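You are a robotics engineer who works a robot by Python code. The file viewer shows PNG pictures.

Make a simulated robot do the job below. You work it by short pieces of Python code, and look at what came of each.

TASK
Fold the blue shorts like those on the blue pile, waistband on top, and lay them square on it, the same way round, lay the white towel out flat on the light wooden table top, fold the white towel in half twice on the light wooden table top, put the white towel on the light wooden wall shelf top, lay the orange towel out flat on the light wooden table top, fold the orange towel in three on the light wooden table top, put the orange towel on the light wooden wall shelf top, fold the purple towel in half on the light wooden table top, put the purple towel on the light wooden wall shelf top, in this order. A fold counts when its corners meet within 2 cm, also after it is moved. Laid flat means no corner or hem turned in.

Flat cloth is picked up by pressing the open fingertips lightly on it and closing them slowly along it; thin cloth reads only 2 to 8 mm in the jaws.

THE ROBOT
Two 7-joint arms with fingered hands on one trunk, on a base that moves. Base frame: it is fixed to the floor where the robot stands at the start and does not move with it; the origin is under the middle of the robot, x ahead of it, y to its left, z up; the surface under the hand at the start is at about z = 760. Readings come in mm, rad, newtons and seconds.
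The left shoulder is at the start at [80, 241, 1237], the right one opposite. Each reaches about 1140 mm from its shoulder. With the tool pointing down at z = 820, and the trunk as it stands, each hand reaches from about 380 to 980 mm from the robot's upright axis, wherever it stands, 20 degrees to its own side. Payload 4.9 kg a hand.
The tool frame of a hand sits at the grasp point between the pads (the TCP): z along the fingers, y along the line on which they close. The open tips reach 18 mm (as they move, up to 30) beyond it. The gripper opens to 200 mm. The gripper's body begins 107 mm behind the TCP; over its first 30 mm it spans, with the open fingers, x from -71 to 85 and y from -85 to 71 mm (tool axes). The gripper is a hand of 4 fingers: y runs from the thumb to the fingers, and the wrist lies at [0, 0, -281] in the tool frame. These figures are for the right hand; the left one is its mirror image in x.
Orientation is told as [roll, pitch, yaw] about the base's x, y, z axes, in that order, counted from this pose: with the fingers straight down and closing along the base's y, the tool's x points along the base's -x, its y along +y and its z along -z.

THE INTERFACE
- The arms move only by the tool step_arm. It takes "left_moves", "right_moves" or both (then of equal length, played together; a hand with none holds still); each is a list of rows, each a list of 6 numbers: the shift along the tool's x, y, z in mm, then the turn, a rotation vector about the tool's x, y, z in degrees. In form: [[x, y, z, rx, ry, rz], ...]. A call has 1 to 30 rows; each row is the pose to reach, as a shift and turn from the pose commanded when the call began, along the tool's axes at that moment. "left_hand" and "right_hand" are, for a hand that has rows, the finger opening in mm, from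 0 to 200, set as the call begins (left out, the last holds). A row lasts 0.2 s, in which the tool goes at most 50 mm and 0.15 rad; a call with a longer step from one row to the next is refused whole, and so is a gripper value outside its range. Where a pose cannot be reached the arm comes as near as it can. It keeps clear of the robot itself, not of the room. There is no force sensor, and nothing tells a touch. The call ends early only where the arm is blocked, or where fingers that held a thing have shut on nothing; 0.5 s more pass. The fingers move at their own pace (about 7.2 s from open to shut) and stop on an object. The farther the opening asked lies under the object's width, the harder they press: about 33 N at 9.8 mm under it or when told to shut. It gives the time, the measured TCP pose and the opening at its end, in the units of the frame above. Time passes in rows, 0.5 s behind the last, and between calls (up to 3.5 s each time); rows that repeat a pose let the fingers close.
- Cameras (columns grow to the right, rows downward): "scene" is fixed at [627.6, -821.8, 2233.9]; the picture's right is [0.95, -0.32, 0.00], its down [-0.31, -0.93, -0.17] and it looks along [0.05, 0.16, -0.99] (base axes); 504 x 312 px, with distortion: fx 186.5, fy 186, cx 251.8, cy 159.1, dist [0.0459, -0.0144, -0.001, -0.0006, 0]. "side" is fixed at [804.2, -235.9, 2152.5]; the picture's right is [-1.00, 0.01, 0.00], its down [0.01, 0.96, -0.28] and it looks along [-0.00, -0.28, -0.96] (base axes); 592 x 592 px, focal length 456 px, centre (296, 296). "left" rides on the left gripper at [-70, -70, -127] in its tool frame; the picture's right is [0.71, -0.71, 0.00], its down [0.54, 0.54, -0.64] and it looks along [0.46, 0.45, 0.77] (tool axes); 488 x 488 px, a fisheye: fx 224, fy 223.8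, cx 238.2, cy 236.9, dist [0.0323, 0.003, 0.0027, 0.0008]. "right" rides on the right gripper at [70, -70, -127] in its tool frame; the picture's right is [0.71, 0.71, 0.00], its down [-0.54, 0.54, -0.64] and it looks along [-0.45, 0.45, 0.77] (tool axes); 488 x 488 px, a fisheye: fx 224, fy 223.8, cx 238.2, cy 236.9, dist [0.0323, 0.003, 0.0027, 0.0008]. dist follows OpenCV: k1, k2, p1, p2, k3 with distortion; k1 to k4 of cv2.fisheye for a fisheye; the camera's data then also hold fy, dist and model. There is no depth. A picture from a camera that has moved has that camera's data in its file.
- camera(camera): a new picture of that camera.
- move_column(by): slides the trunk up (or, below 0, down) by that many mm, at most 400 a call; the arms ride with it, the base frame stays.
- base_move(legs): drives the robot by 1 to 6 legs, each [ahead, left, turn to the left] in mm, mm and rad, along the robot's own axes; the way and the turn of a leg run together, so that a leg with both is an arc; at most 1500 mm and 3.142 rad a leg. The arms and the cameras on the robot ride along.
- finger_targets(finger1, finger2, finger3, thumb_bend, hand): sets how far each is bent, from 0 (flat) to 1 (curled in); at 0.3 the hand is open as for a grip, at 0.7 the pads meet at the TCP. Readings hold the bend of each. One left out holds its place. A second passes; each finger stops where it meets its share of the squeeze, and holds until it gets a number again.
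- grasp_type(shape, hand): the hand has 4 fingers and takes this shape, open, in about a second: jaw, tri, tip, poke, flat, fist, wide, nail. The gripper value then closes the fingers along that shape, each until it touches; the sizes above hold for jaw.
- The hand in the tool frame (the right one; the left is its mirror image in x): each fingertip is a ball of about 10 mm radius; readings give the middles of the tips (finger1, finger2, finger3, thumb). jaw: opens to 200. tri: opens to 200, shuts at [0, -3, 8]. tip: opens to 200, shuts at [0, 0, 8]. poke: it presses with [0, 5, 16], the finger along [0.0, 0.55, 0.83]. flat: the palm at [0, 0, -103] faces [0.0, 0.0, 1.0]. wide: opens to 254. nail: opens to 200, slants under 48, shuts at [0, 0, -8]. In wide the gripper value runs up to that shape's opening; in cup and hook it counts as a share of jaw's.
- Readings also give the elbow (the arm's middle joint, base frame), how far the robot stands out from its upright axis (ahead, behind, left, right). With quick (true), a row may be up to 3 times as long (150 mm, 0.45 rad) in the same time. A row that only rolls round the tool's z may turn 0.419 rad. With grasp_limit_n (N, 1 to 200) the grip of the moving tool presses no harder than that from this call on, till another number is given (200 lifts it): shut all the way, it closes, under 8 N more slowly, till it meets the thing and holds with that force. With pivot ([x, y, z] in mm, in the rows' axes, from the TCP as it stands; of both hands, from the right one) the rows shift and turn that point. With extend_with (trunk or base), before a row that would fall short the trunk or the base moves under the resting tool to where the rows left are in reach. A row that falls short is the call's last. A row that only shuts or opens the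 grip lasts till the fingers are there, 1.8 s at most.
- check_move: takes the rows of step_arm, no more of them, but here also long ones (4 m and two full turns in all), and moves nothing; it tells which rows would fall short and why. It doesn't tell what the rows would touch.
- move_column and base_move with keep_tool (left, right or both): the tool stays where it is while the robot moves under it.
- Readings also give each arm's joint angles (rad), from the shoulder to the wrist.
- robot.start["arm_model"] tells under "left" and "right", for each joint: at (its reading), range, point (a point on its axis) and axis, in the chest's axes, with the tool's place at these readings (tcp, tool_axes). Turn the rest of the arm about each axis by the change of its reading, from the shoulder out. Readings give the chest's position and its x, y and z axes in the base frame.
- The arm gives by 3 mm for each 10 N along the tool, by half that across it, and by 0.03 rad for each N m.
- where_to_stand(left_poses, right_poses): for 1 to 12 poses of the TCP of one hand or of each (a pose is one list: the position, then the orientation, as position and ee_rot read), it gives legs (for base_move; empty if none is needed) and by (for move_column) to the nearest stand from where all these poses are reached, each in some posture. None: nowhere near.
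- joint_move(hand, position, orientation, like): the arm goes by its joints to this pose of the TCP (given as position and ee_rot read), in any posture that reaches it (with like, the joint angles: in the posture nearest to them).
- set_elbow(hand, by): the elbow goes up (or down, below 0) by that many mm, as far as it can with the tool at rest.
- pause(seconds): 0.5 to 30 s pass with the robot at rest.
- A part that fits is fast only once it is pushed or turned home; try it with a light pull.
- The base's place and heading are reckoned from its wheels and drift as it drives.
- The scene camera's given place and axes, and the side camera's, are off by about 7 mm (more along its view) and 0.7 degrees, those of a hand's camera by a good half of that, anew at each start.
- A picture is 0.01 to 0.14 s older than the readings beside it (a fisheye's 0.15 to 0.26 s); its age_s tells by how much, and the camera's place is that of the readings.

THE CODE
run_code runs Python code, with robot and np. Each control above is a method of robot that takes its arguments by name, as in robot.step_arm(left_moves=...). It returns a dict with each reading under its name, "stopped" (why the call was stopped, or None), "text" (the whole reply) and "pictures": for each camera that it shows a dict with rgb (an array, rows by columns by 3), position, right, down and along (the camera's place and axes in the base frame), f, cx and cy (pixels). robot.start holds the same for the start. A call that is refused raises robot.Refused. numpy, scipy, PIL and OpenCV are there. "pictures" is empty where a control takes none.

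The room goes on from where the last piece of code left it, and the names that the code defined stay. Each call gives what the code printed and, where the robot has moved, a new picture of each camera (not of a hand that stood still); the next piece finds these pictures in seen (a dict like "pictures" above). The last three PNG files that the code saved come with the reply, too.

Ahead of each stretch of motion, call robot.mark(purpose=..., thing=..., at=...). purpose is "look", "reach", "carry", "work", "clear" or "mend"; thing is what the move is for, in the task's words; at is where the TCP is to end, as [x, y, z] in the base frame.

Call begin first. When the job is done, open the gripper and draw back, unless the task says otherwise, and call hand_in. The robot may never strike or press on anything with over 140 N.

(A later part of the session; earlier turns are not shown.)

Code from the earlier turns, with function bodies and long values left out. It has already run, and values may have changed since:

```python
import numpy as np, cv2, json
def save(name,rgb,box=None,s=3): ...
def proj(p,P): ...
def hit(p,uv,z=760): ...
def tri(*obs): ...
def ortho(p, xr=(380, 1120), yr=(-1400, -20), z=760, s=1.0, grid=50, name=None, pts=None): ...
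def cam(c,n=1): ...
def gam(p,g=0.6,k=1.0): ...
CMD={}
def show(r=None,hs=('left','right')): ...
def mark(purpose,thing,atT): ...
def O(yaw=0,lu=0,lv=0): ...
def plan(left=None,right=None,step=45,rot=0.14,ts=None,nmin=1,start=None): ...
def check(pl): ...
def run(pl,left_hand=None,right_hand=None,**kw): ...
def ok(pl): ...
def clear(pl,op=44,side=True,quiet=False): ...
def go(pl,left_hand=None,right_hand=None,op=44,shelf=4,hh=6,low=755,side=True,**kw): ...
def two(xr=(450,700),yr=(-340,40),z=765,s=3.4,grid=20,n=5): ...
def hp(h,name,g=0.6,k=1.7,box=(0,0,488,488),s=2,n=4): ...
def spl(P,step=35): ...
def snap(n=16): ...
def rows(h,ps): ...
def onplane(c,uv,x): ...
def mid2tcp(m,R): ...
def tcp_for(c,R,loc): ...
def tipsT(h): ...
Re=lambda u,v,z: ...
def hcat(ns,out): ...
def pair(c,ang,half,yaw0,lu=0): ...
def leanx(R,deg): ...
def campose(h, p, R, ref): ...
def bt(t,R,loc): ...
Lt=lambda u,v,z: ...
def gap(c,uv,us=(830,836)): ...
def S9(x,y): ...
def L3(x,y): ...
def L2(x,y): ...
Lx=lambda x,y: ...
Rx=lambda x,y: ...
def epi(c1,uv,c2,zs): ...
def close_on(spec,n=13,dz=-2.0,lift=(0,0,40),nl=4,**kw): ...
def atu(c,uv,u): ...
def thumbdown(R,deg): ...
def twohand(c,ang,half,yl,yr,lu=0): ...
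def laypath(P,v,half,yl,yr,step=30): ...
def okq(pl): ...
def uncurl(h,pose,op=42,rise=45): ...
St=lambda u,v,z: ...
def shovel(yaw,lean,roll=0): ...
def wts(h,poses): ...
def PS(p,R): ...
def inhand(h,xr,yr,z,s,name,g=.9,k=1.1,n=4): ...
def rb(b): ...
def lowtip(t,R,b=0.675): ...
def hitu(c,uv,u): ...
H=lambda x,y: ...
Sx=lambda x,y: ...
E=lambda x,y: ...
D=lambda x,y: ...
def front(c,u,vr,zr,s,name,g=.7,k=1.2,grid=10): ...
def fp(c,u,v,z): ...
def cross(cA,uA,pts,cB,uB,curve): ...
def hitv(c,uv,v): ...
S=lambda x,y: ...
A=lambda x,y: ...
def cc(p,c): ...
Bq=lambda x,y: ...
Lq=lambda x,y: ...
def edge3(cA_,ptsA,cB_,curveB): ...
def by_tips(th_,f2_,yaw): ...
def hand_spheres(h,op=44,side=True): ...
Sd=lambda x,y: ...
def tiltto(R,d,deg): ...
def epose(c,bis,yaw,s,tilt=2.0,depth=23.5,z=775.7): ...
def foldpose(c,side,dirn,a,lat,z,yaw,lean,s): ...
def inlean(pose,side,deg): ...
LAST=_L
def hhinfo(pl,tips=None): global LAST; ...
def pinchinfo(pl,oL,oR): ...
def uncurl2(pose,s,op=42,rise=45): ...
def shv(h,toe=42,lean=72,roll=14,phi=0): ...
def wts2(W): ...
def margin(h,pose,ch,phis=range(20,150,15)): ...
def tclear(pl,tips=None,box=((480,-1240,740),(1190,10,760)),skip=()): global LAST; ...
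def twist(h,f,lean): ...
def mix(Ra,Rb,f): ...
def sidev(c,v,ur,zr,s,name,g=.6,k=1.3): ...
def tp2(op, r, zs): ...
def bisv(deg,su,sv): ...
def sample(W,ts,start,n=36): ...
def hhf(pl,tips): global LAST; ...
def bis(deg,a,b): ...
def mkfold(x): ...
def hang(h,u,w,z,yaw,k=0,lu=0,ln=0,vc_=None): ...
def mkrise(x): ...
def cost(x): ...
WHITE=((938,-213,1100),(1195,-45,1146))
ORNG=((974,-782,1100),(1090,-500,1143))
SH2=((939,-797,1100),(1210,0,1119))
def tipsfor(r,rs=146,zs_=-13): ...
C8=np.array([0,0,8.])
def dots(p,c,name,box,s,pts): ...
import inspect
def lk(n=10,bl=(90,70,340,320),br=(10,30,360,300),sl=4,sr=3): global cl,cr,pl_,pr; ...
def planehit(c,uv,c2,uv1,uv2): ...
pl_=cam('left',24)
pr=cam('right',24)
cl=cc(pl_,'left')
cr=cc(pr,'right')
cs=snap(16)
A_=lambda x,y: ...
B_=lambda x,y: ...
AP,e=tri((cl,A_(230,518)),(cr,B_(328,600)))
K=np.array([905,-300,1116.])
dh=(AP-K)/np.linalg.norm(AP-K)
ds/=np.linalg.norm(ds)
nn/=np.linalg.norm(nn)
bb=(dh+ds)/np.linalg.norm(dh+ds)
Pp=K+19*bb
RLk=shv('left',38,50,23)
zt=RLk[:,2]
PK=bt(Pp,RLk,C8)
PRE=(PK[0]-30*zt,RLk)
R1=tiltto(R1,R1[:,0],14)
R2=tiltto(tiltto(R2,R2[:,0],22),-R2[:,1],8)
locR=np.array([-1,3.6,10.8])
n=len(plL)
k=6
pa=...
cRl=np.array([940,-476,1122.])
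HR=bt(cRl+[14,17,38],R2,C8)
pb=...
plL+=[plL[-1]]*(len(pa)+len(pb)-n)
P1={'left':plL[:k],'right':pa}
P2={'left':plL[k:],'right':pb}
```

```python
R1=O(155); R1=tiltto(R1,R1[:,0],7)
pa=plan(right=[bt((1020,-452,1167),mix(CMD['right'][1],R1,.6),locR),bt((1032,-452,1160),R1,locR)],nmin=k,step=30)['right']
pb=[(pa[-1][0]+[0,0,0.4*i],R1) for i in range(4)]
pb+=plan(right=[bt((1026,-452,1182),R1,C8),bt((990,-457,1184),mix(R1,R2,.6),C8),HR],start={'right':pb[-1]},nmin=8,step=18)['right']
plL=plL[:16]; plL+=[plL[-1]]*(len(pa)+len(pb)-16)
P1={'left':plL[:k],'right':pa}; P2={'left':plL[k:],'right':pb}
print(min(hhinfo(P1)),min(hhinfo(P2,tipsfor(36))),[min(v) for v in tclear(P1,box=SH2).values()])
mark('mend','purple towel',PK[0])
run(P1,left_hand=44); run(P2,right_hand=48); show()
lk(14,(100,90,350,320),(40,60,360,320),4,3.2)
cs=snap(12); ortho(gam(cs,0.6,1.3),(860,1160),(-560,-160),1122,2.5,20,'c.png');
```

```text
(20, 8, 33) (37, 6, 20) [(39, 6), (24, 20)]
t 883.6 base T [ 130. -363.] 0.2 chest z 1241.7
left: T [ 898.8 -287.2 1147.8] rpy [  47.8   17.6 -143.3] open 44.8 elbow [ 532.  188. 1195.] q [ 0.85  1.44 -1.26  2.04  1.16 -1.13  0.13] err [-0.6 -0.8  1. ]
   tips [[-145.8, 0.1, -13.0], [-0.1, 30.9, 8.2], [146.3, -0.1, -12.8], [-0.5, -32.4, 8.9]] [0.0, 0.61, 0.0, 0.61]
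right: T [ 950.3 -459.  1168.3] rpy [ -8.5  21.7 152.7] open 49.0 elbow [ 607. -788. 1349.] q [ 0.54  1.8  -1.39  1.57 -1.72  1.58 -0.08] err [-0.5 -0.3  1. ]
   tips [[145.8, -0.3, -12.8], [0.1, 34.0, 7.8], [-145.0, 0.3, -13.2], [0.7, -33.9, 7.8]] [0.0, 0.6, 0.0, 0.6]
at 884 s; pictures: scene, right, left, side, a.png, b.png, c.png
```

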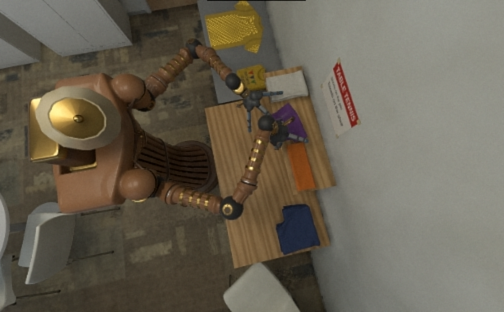

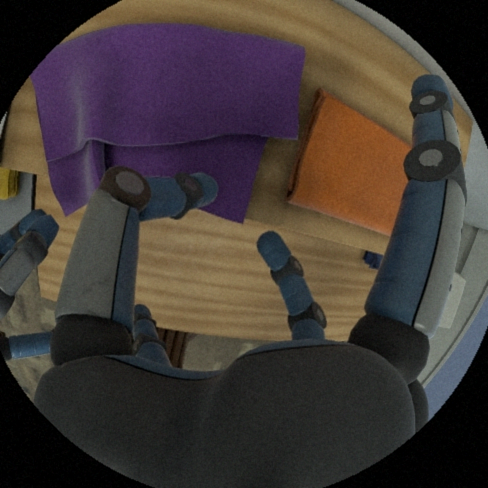

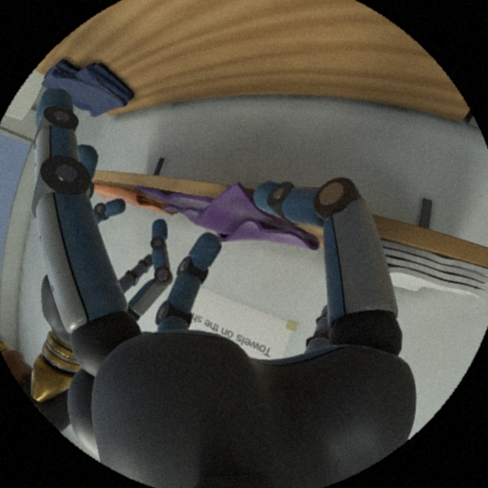

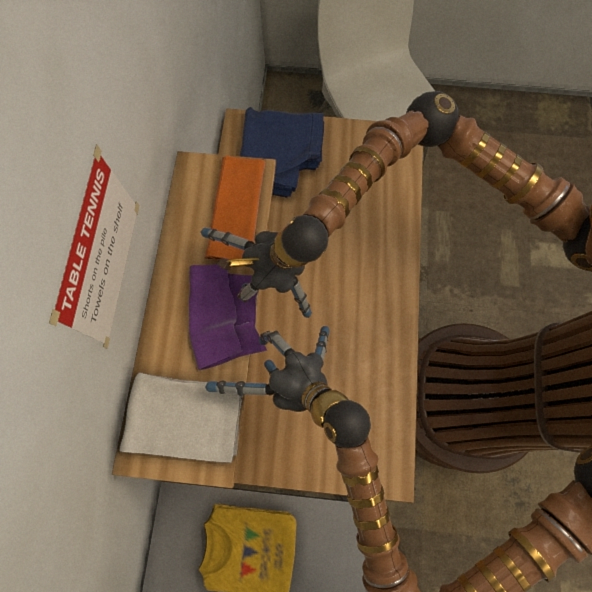

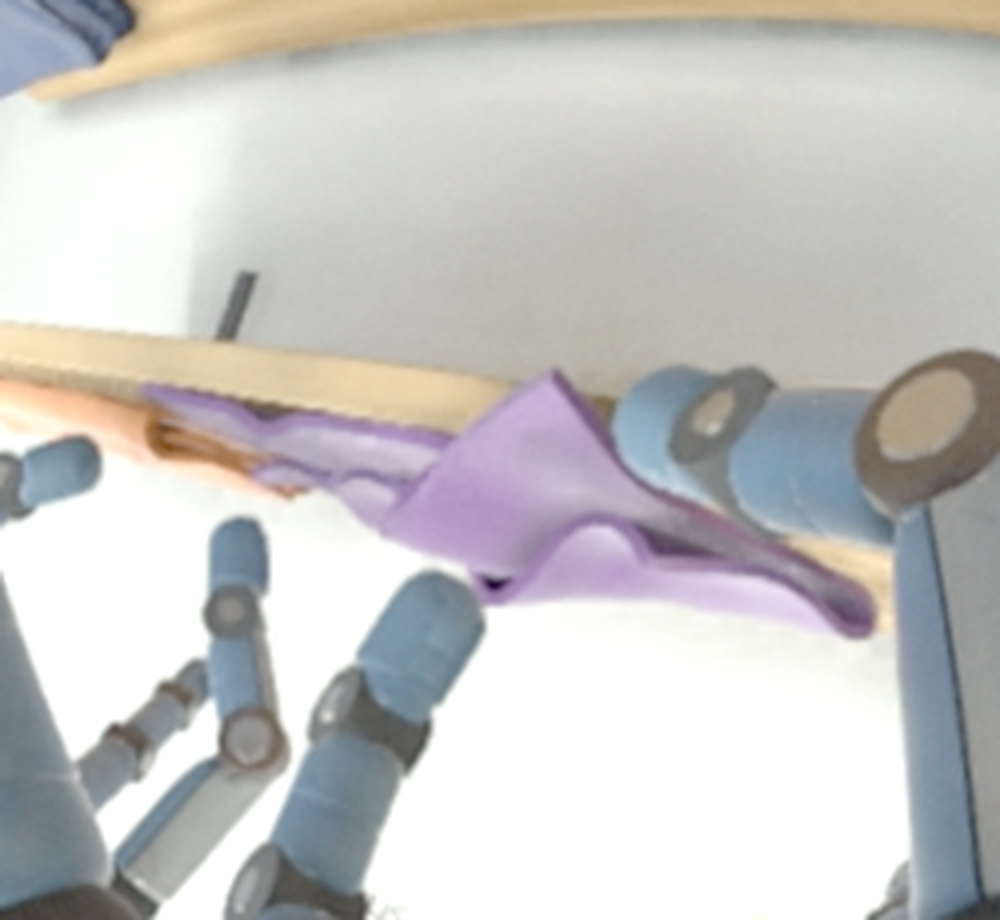

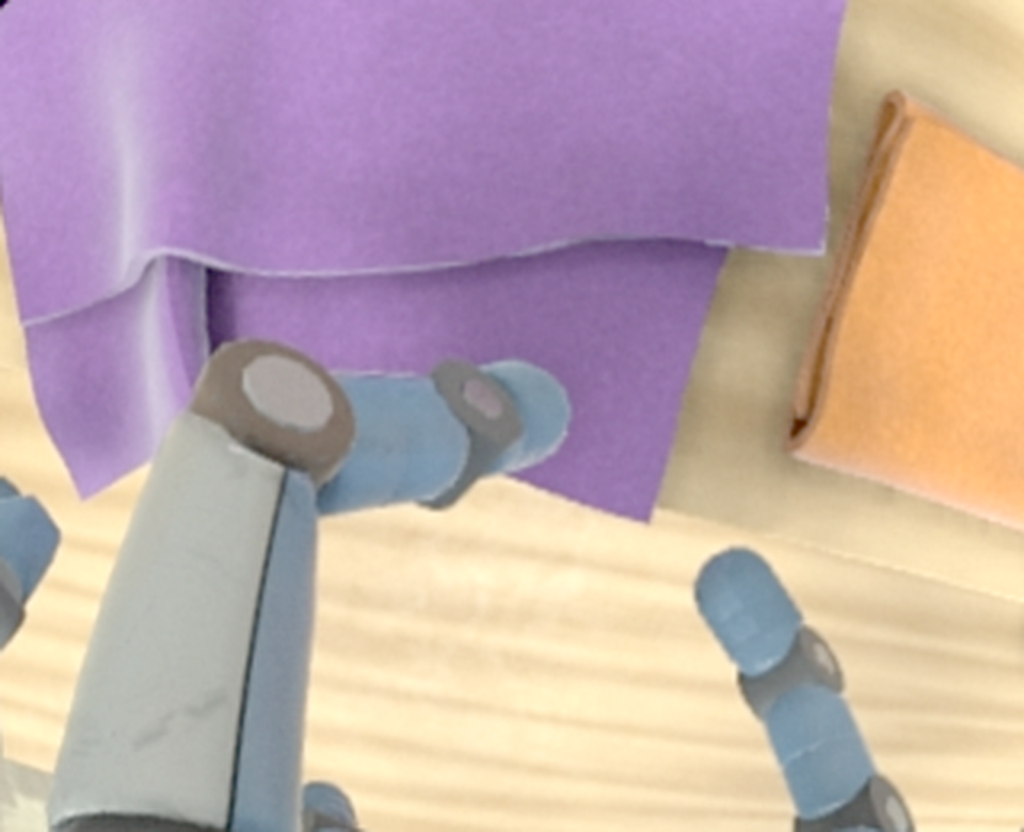

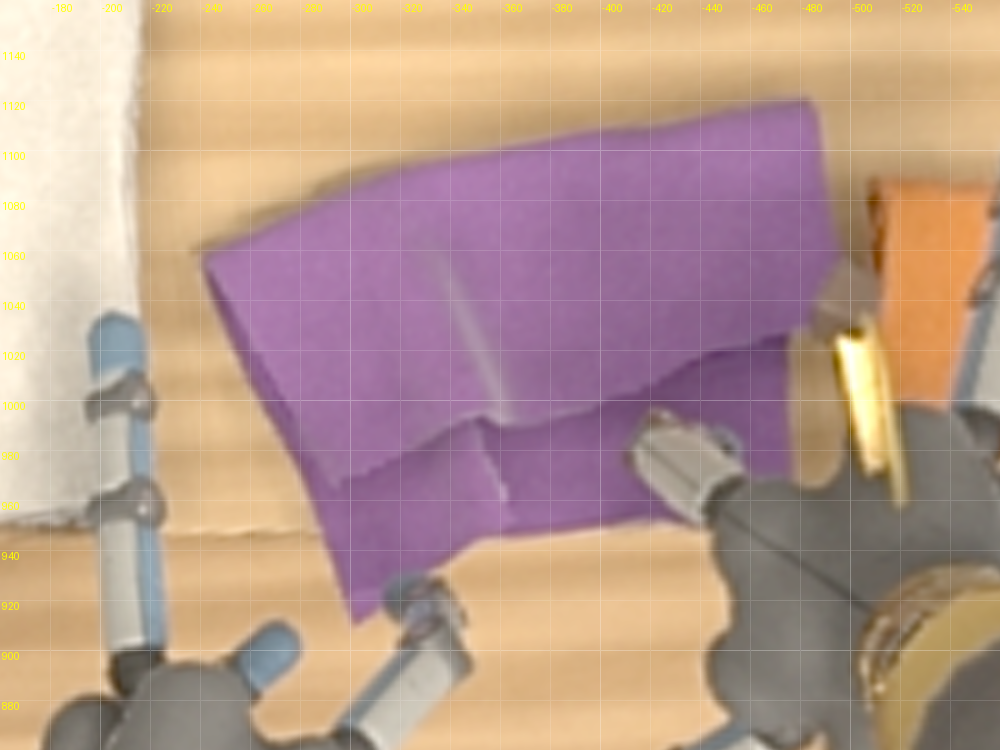

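```python
A_=lambda x,y:(100+x/4,90+y/4); B_=lambda x,y:(40+x/3.2,60+y/3.2)
K,e=tri((cl,A_(555,370)),(cr,B_(85,497))); print(K.round(1),e)
KR,e=tri((cl,A_(145,388)),(cr,B_(648,521))); print(KR.round(1),e, hit(cr,B_(648,521),1122).round(1))
print('edge R',hit(cr,B_(660,510),1119).round(1),hit(cr,B_(1020,600),1119).round(1),'hem',hit(cr,B_(510,480),1122).round(1),'side',hit(cr,B_(725,250),1122).round(1))
print('edge L',hit(cr,B_(30,375),1119).round(1),'side pt',hit(cr,B_(38,400),1121).round(1))
print('apex',tri((cl,A_(385,530)),(cs,proj(cs,np.array([949,-366,1122.])))))
print(tipsT('left'),tipsT('right'))
```

```text
[ 904.5 -301.3 1110.7] [0.6868209595129341, 0.6868209595129019]
[ 943.5 -473.8 1124.5] [0.9903882587778033, 0.9903882587780132] [ 942.2 -475.2 1122. ]
edge R [ 945.6 -478.4 1119. ] [ 949.9 -621.  1119. ] hem [ 943.7 -434.1 1122. ] side [1021.8 -472.5 1122. ]
edge L [ 940.3 -281.9 1119. ] side pt [ 933.9 -287.4 1121. ]
apex (array([ 946.10218979, -358.99241574, 1149.70573533]), [0.9342661108393898, 0.9342661108393019])
[[ 779.6 -364.2 1112.1]
 [ 910.6 -311.9 1164.3]
 [1002.9 -197.7 1200.1]
 [ 896.6 -269.9 1119.1]] [[1065.8 -520.4 1234. ]
 [ 939.7 -490.1 1156.5]
 [ 825.3 -397.  1126.7]
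 [ 967.7 -429.  1166. ]]
at 884 s; pictures: none, as the robot has not moved
```

```python
Pp=np.array([922,-305,1119.]); PK=bt(Pp+[0.5,0.8,-1],RLk,C8)
print([[v[0] for v in tclear({'left':[PK]},t,box=b).values()] for t in(tipsfor(32),tipsfor(11,114,6)) for b in(WHITE,SH2)],hhinfo({'left':[PK],'right':[CMD['right']]}))
pl=plan(left=[PK],step=10)
go(pl,side='now',hh=10,shelf=3)
close_on({'left':(0,0,1)},n=9,dz=0,lift=(-2,8,10),nl=2); show(hs=('left',)); print(tipsT('left'))
lk(12,(130,120,350,320),(0,90,200,260),4.5,5)
```

```text
[[(19, 20)], [(13, 13)], [(16, 19)], [(6, 13)]] [(30, 5, 20)]
rows 4 lshelf=14@3 lwall=168@3 llow=1084@3 hh=30@3
t 889.5 base T [ 130. -363.] 0.2 chest z 1240.3
left: T [ 914.7 -292.7 1134.6] rpy [  47.7   17.4 -143.4] open 0.0 elbow [ 539.  180. 1191.] q [ 0.83  1.43 -1.29  2.    1.15 -1.1   0.11] err [-1.  -0.2  0.6]
   tips [[-116.4, 0.2, 5.9], [-1.0, 8.4, 12.0], [115.1, -0.3, 7.0], [-0.7, -8.1, 10.5]] [0.26, 0.67, 0.26, 0.7]
[[ 829.1 -361.8 1096.1]
 [ 923.  -304.6 1132.5]
 [1007.  -230.3 1164.3]
 [ 918.7 -292.6 1121.9]]
at 890 s; pictures: scene, left, side, a.png, b.png
```

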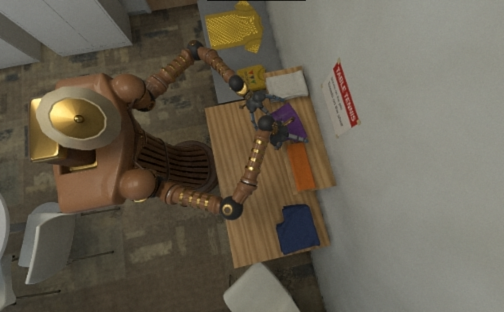

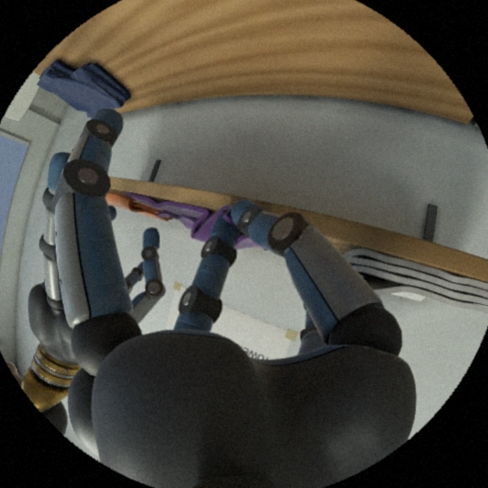

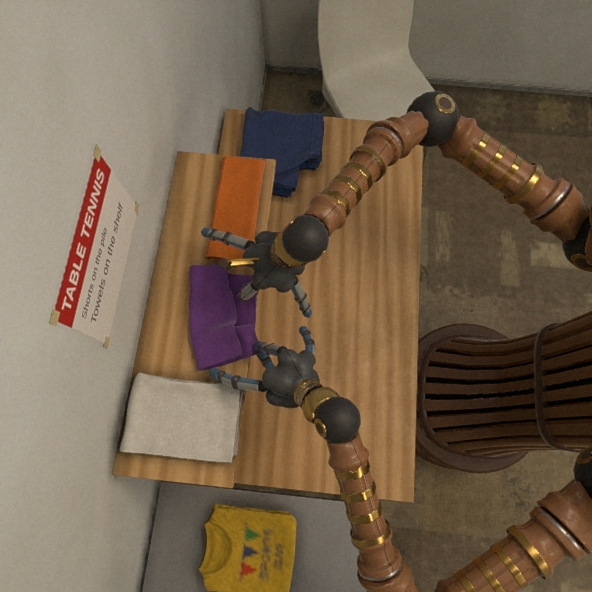

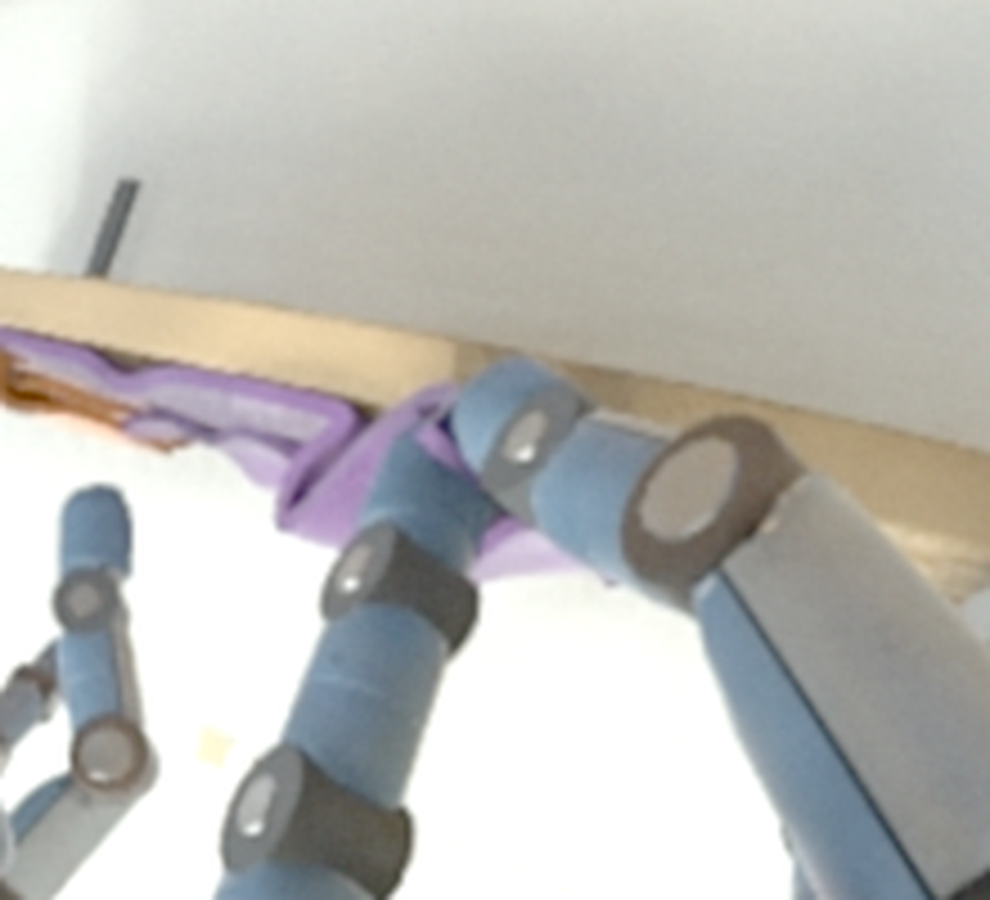

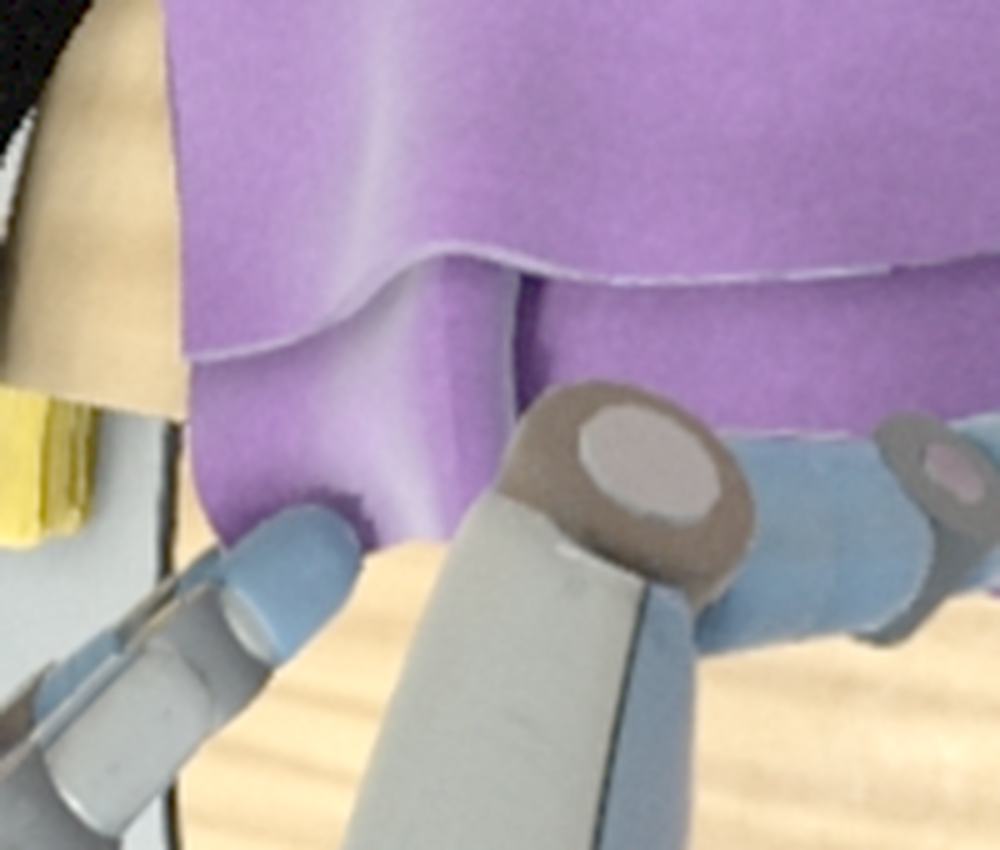

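```python
locL=np.array([-0.8,0.1,11.2])
RL2=tiltto(tiltto(O(210),O(210)[:,0],20),O(210)[:,1],22)
R3=O(151); yin=-R3[:,1]; R3=tiltto(tiltto(R3,R3[:,0],21),yin,2.5)
cRl=np.array([942.5,-475,0]); Iin=cRl+[20,29,1129.0]
PR=bt(Iin,R3,np.array([0,-30,8.])); print('outer',(PR[0]+R3@[0,30,8]).round(1))
pl=plan(left=[bt((924,-276,1138),mix(RLk,RL2,.45),locL),bt((934,-255,1143),RL2,locL)],right=[(PR[0]+[0,0,16],R3),(PR[0]+[0,0,6],R3)],step=8,rot=0.09)
print([x[0] for x in hhinfo(pl)])
TE={'left':LAST['left_fingertips'],'right':tipsfor(11,116,6)['right']}
pe={'left':[pl['left'][-1]],'right':[(PR[0]+yin*17,R3)]}
print(hhinfo(pe,TE),[tclear(pe,TE,box=b,skip=(12,13,26,27)) for b in(WHITE,ORNG,SH2)])
for b in(WHITE,ORNG,SH2): print([min(v) for v in tclear(pl,box=b).values()])
assert min(hhinfo(pl))[0]>12
go(pl,right_hand=40,side='now',hh=10,shelf=0); show(); print(tipsT('right'))
lk(12,(90,100,350,320),(0,60,340,300),4,3)
```

```text
outer [ 933.4 -498.4 1126.4]
[29, 33, 39, 44, 50, 56, 61, 64]
[(62, 6, 19)] [{'left': [(27, 20)], 'right': [(176, 23)]}, {'left': [(210, 6)], 'right': [(18, 6)]}, {'left': [(51, 25)], 'right': [(36, 11)]}]
[(14, 20), (189, 24)]
[(192, 6), (28, 13)]
[(10, 27), (5, 13)]
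rows 8 lshelf=11@0 lwall=171@7 llow=1093@0 rshelf=7@7 rwall=125@0 rlow=1098@7 hh=29@0
t 891.6 base T [ 130. -363.] 0.2 chest z 1244.2
left: T [ 928.8 -253.7 1154.3] rpy [  23.3   18.5 -142.2] open 0.0 elbow [ 579.  128. 1303.] q [ 0.68  1.68 -1.31  1.78  1.35 -1.45  0.13] err [-0.5 -0.7  1.3]
   tips [[-116.4, 0.2, 5.9], [-1.3, 8.0, 11.6], [115.1, -0.3, 7.0], [-0.7, -8.1, 10.5]] [0.26, 0.67, 0.26, 0.7]
right: T [ 944.6 -472.  1142.1] rpy [ -2.9  21.  150. ] open 40.3 elbow [ 613. -775. 1350.] q [ 0.5   1.8  -1.45  1.55 -1.72  1.64 -0.01] err [-0.7 -0.9  0.9]
   tips [[145.6, 0.6, -14.6], [0.6, 29.1, 7.8], [-145.0, 0.3, -13.2], [0.7, -29.9, 8.4]] [0.0, 0.62, 0.0, 0.62]
[[1057.1 -538.5 1207.9]
 [ 933.7 -498.8 1133.7]
 [ 822.9 -402.8 1102.4]
 [ 962.5 -447.3 1135.9]]
at 892 s; pictures: scene, right, left, side, a.png, b.png
```

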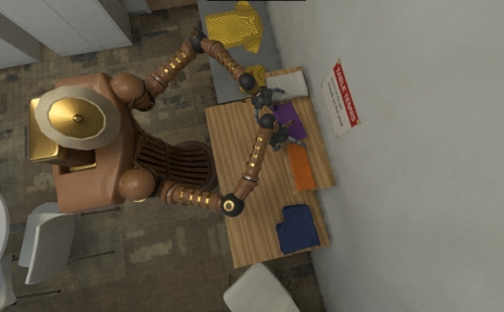

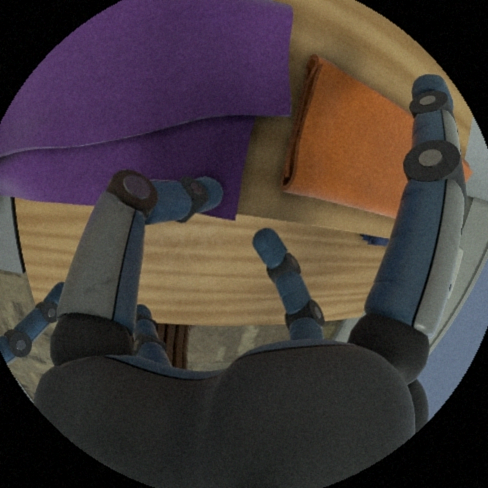

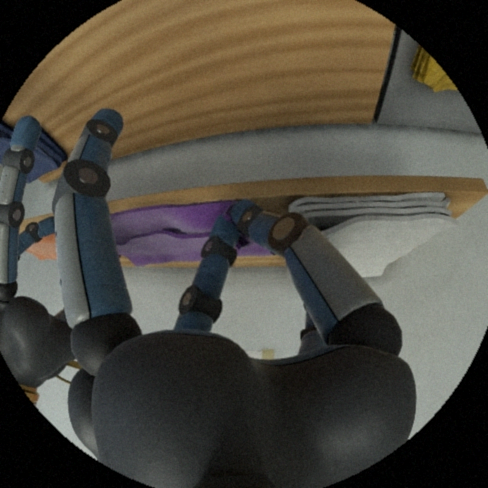

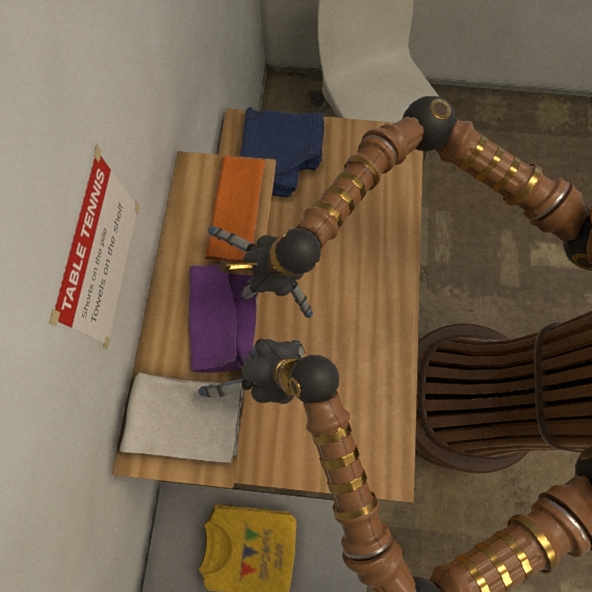

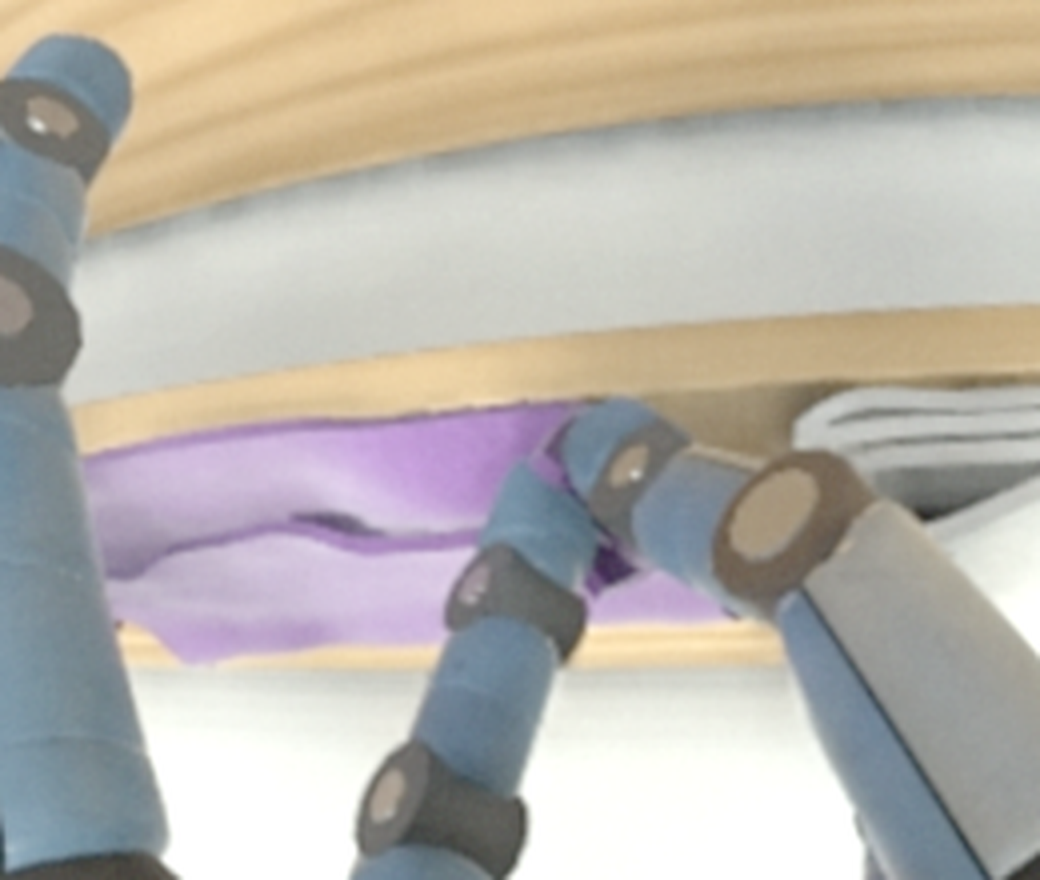

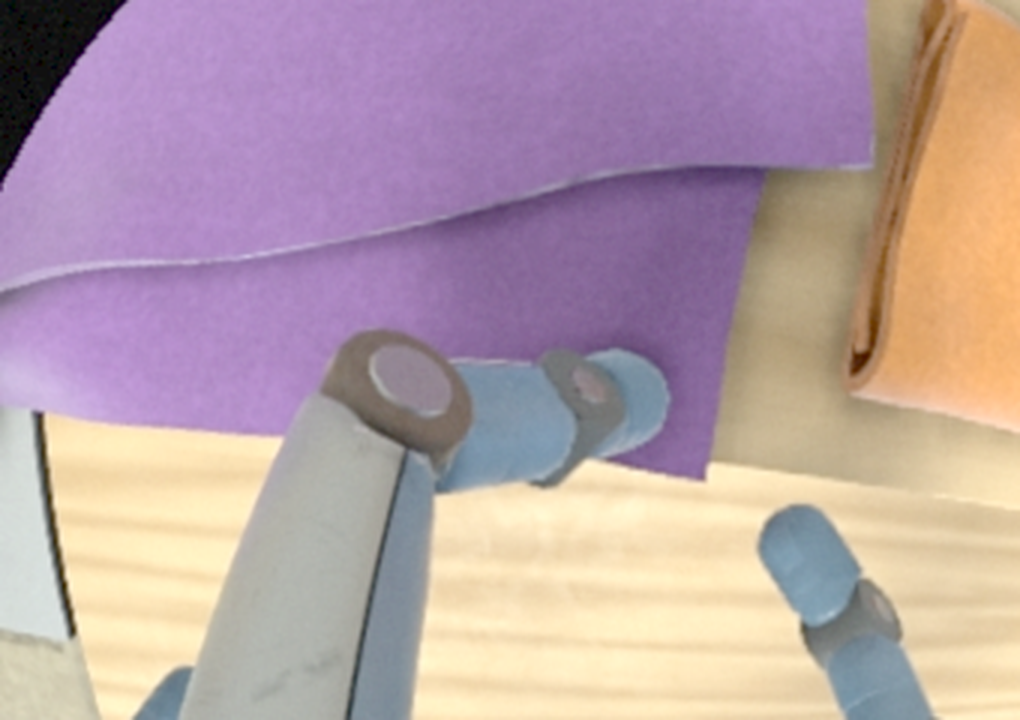

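```python
c_=hit(cr,(705/3,60+478/3),1122); print(c_.round(1))
d=c_-cRl; d[2]=0; print(d.round(1))
PR=(PR[0]+d+[0.7,0.9,0],R3)
run({'right':[(PR[0]+[0,0,2],R3),PR]}); print(tipsT('right'))
close_on({'right':yin*15},n=10,dz=-1.5,lift=(-4,-3,20),nl=3); show(hs=('right',)); print(tipsT('right'))
lk(12,(20,130,300,320),(130,120,340,300),3.5,5)
```

```text
[ 941.9 -475.9 1122. ]
[-0.6 -0.9  0. ]
[[1057.6 -538.1 1204.7]
 [ 934.3 -498.1 1130.2]
 [ 823.6 -402.  1098.9]
 [ 961.8 -447.3 1133.1]]
t 895.6 base T [ 130. -363.] 0.2 chest z 1244.2
right: T [ 948.4 -461.9 1154.1] rpy [ -2.9  21.  150. ] open 5.8 elbow [ 616. -763. 1357.] q [ 0.48  1.81 -1.45  1.52 -1.7   1.65 -0.02] err [-0.3 -0.9  0.6]
   tips [[144.1, 0.3, -12.1], [0.4, 1.2, 8.1], [-143.8, 0.0, -12.1], [0.5, -20.0, 8.1]] [0.0, 0.71, 0.0, 0.66]
[[1060.7 -527.8 1216.9]
 [ 950.8 -464.2 1146.6]
 [ 828.  -393.1 1113.9]
 [ 961.2 -445.7 1147.7]]
at 896 s; pictures: scene, right, side, a.png, b.png
```

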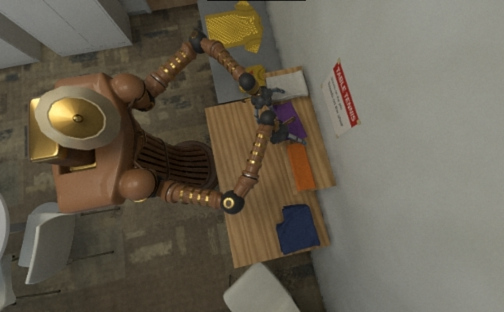

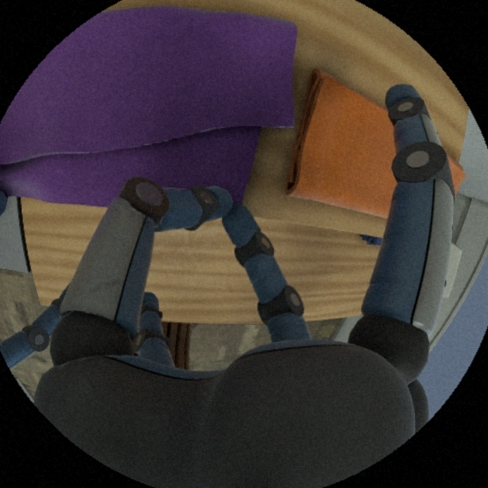

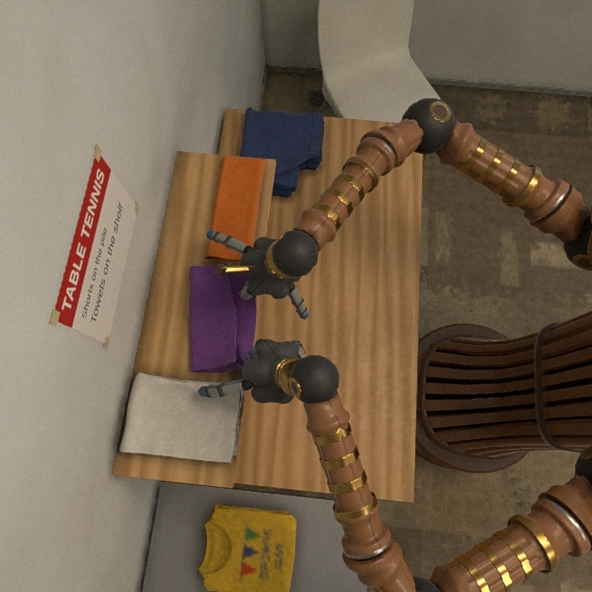

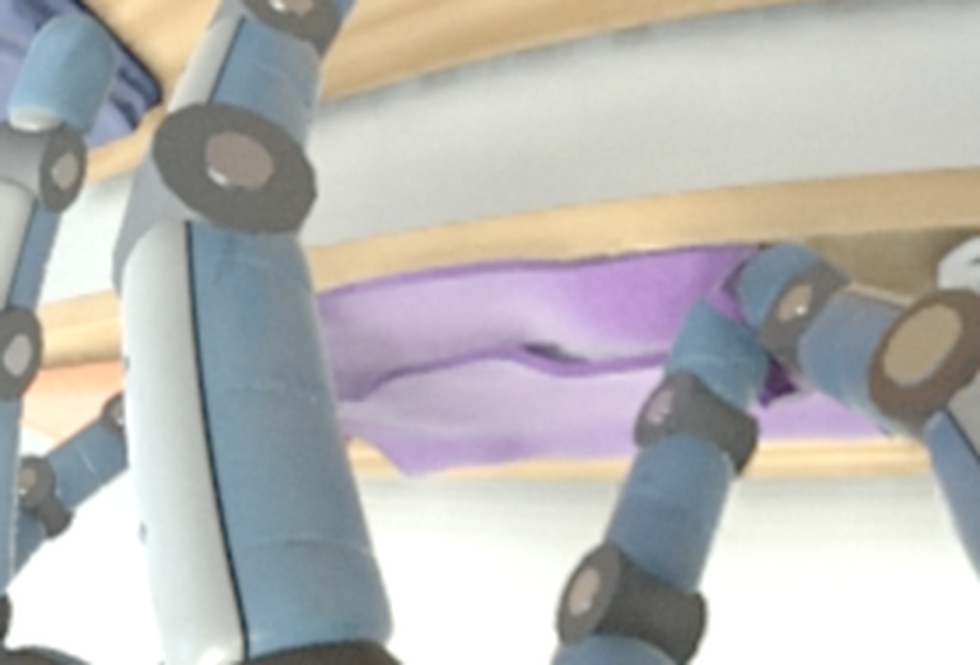

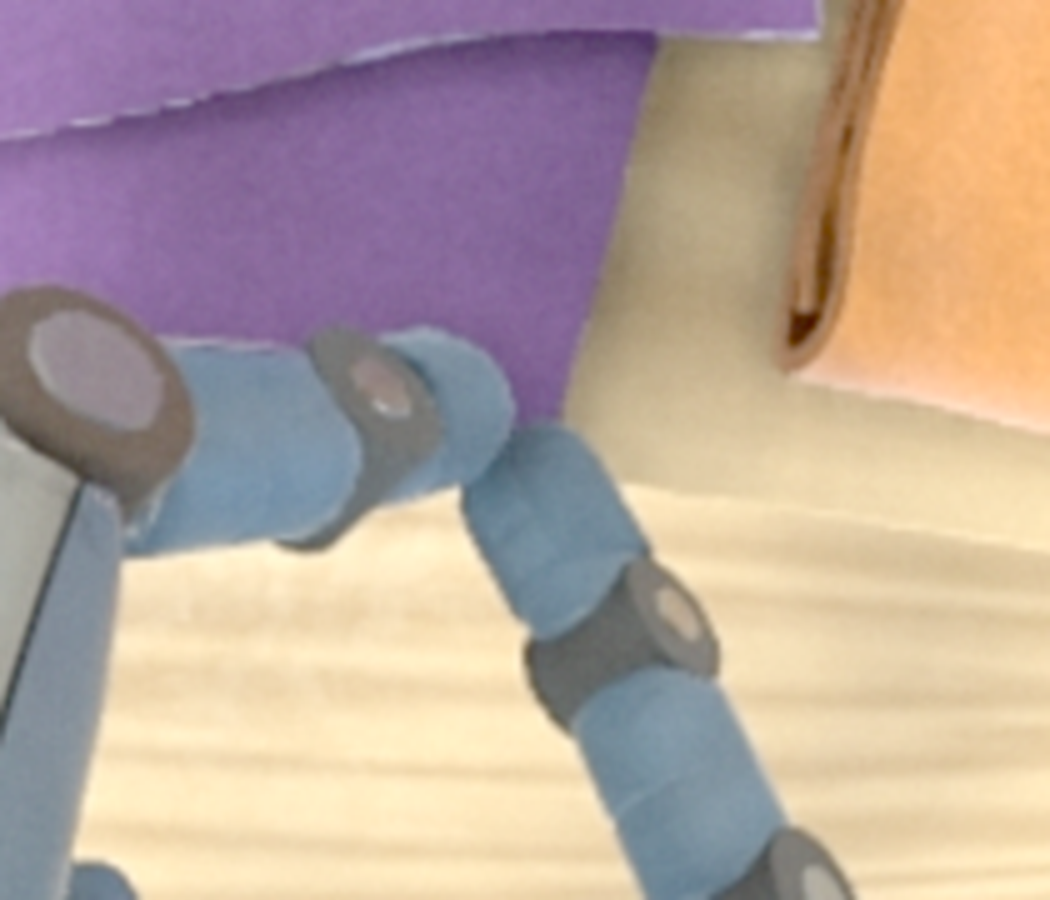

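```python
lk(24,(0,190,130,290),(170,150,290,260),8,8)
for px in((563,420),(600,270),(657,40)): print(hit(cr,(130+px[0]/5,120+px[1]/5),1122).round(1))
print(proj(cr,np.array([941.9,-475.9,1122])), proj(cl,np.array([941.9,-475.9,1122])))
cs=snap(12); ortho(gam(cs,0.6,1.3),(860,1160),(-560,-160),1122,2.5,20,'c.png');
```

```text
[ 956.3 -472.4 1122. ]
[ 982.  -472.5 1122. ]
[1020.6 -472.6 1122. ]
[242.55452822 220.70747577] [ 69.48470642 217.48789215]
at 896 s; pictures: a.png, b.png, c.png
```

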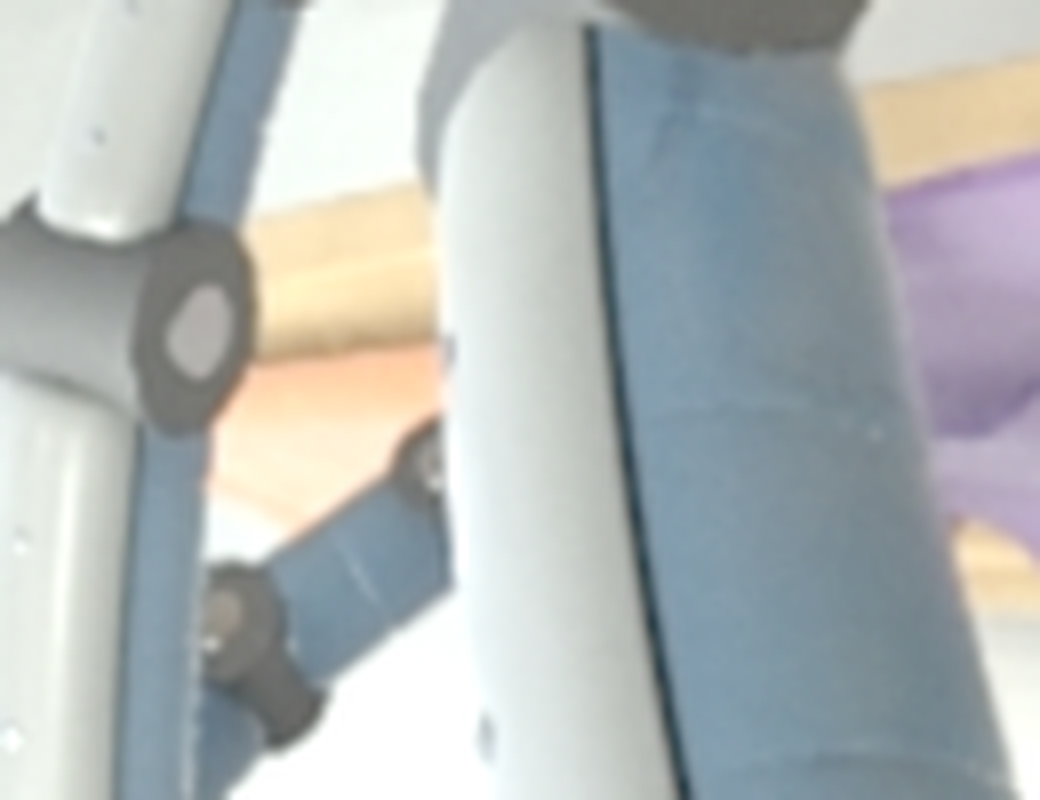

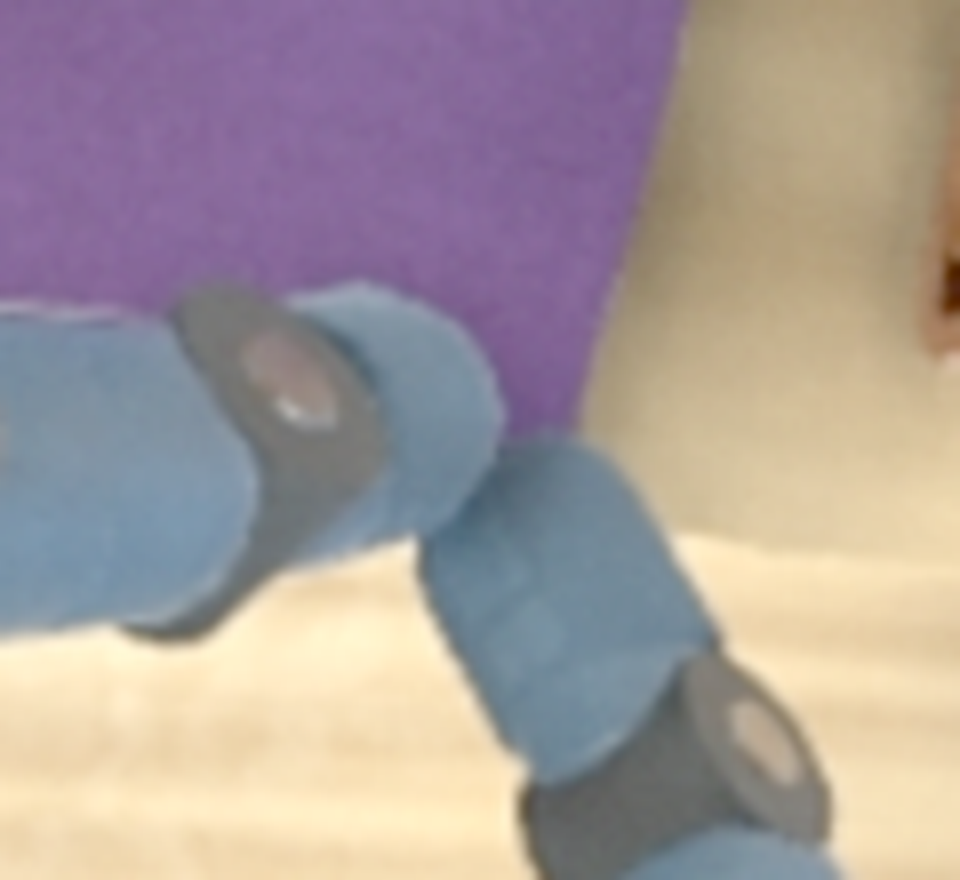

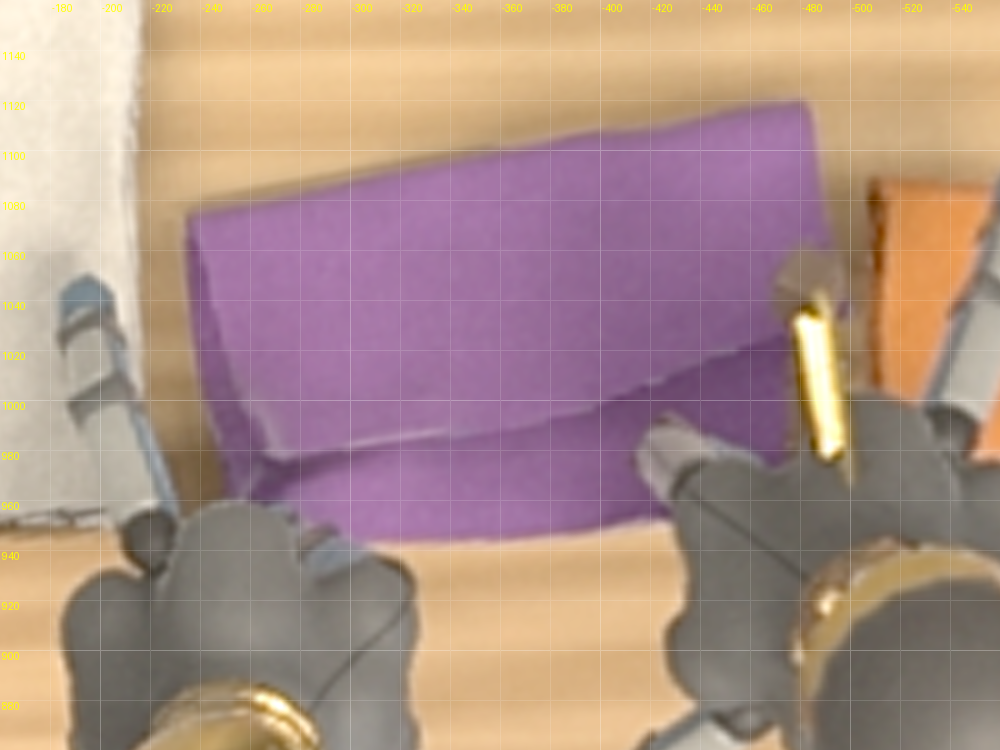

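```python
R4=O(137); yh=-R4[:,1].copy(); R4=tiltto(tiltto(R4,R4[:,0],18),yh,25); yin=-R4[:,1]; print(yin.round(2))
TH30=np.array([0,-30,8.]); I0=np.array([966,-453,1130.5]); I1=I0+[-17,-1,0]
pa=plan(right=[bt(I0+[-2,0,20],mix(CMD['right'][1],R4,.75),TH30),bt(I0+[0,0,11],R4,TH30)],nmin=8,rot=0.1)['right']
pa+=[bt(I0+[0,0,dz],R4,TH30) for dz in(5,0,0)]+[bt(I0+(I1-I0)*s,R4,TH30) for s in(.15,.4,.7,.92,1)]
pl={'right':pa,'left':[CMD['left']]*len(pa)}
T30={'left':LAST['left_fingertips'],'right':tipsfor(30)['right']}
print([x[0] for x in hhinfo(pl,T30)])
for b in(ORNG,((945.6,-797,1100),(1210,0,1119))): print(tclear({'right':pa},T30,box=b,skip=(26,27)))
pe={'left':[CMD['left']],'right':[(pa[-1][0]+yin*16,R4)]}; TE={'left':LAST['left_fingertips'],'right':[[116,0,6],[0,6,8],[-116,0,6],[0,-14,8]]}
print(hhinfo(pe,TE),[tclear(pe,TE,box=b,skip=(26,27)) for b in(ORNG,((945.6,-797,1100),(1210,0,1119)))])
print('outer',(pa[10][0]+R4@[0,30,8]).round(1),(pa[-1][0]+R4@[0,30,8]).round(1))
```

```text
[0.62 0.66 0.42]
[52, 50, 47, 43, 39, 33, 28, 25, 26, 28, 28, 28, 28, 29, 30, 30]
{'right': [(30, 13), (32, 13), (33, 13), (35, 13), (36, 13), (36, 13), (36, 13), (35, 6), (29, 6), (24, 6), (24, 6), (24, 6), (24, 6), (24, 6), (24, 6), (24, 6)]}
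{'right': [(17, 13), (16, 13), (15, 13), (14, 13), (12, 13), (10, 13), (7, 13), (7, 13), (7, 13), (7, 13), (7, 13), (9, 13), (13, 13), (19, 13), (22, 13), (24, 13)]}
[(42, 6, 19)] [{'left': [(210, 6)], 'right': [(6, 6)]}, {'left': [(18, 13)], 'right': [(-1, 13)]}]
outer [ 928.9 -492.8 1105.1] [ 911.9 -493.8 1105.1]
at 896 s; pictures: none, as the robot has not moved
```

```python
R4=O(137); yh=-R4[:,1].copy(); R4=tiltto(tiltto(R4,R4[:,0],22),yh,25); yin=-R4[:,1]
I0=np.array([968,-453,1130.5]); I1=I0+[-18,-1,0]
pa=plan(right=[bt(I0+[-2,0,20],mix(CMD['right'][1],R4,.75),TH30),bt(I0+[0,0,11],R4,TH30)],nmin=7,rot=0.11)['right']
pa+=[bt(I0+[0,0,dz],R4,TH30) for dz in(5,0,0)]+[bt(I0+(I1-I0)*s,R4,TH30) for s in(.15,.4,.7,.92,1)]
print(min(hhinfo({'right':pa,'left':[CMD['left']]*len(pa)},T30)),min(tclear({'right':pa},T30,box=((945.6,-797,1100),(1210,0,1119)),skip=(26,27))['right']))
assert okq({'right':pa})
run({'right':pa},right_hand=40); show(hs=('right',)); print(tipsT('right'))
lk(12,(0,170,180,310),(130,120,340,300),5,5)
```

```text
(26, 6, 20) (5, 13)
t 899.0 base T [ 130. -363.] 0.2 chest z 1244.3
right: T [ 926.6 -474.7 1126.7] rpy [-27.2  19.9 127.1] open 40.3 elbow [ 580. -851. 1309.] q [ 0.69  1.7  -1.4   1.87 -1.93  1.44  0.47] err [-0.5 -0.6  2.2]
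   tips [[146.0, -0.4, -13.6], [0.7, 30.8, 7.9], [-145.4, -0.1, -13.0], [-0.4, -29.9, 8.1]] [0.0, 0.62, 0.0, 0.62]
[[1002.2 -584.5 1187.9]
 [ 912.4 -495.3 1107.1]
 [ 837.1 -366.  1088.2]
 [ 949.2 -454.4 1132.6]]
at 899 s; pictures: scene, right, side, a.png, b.png
```

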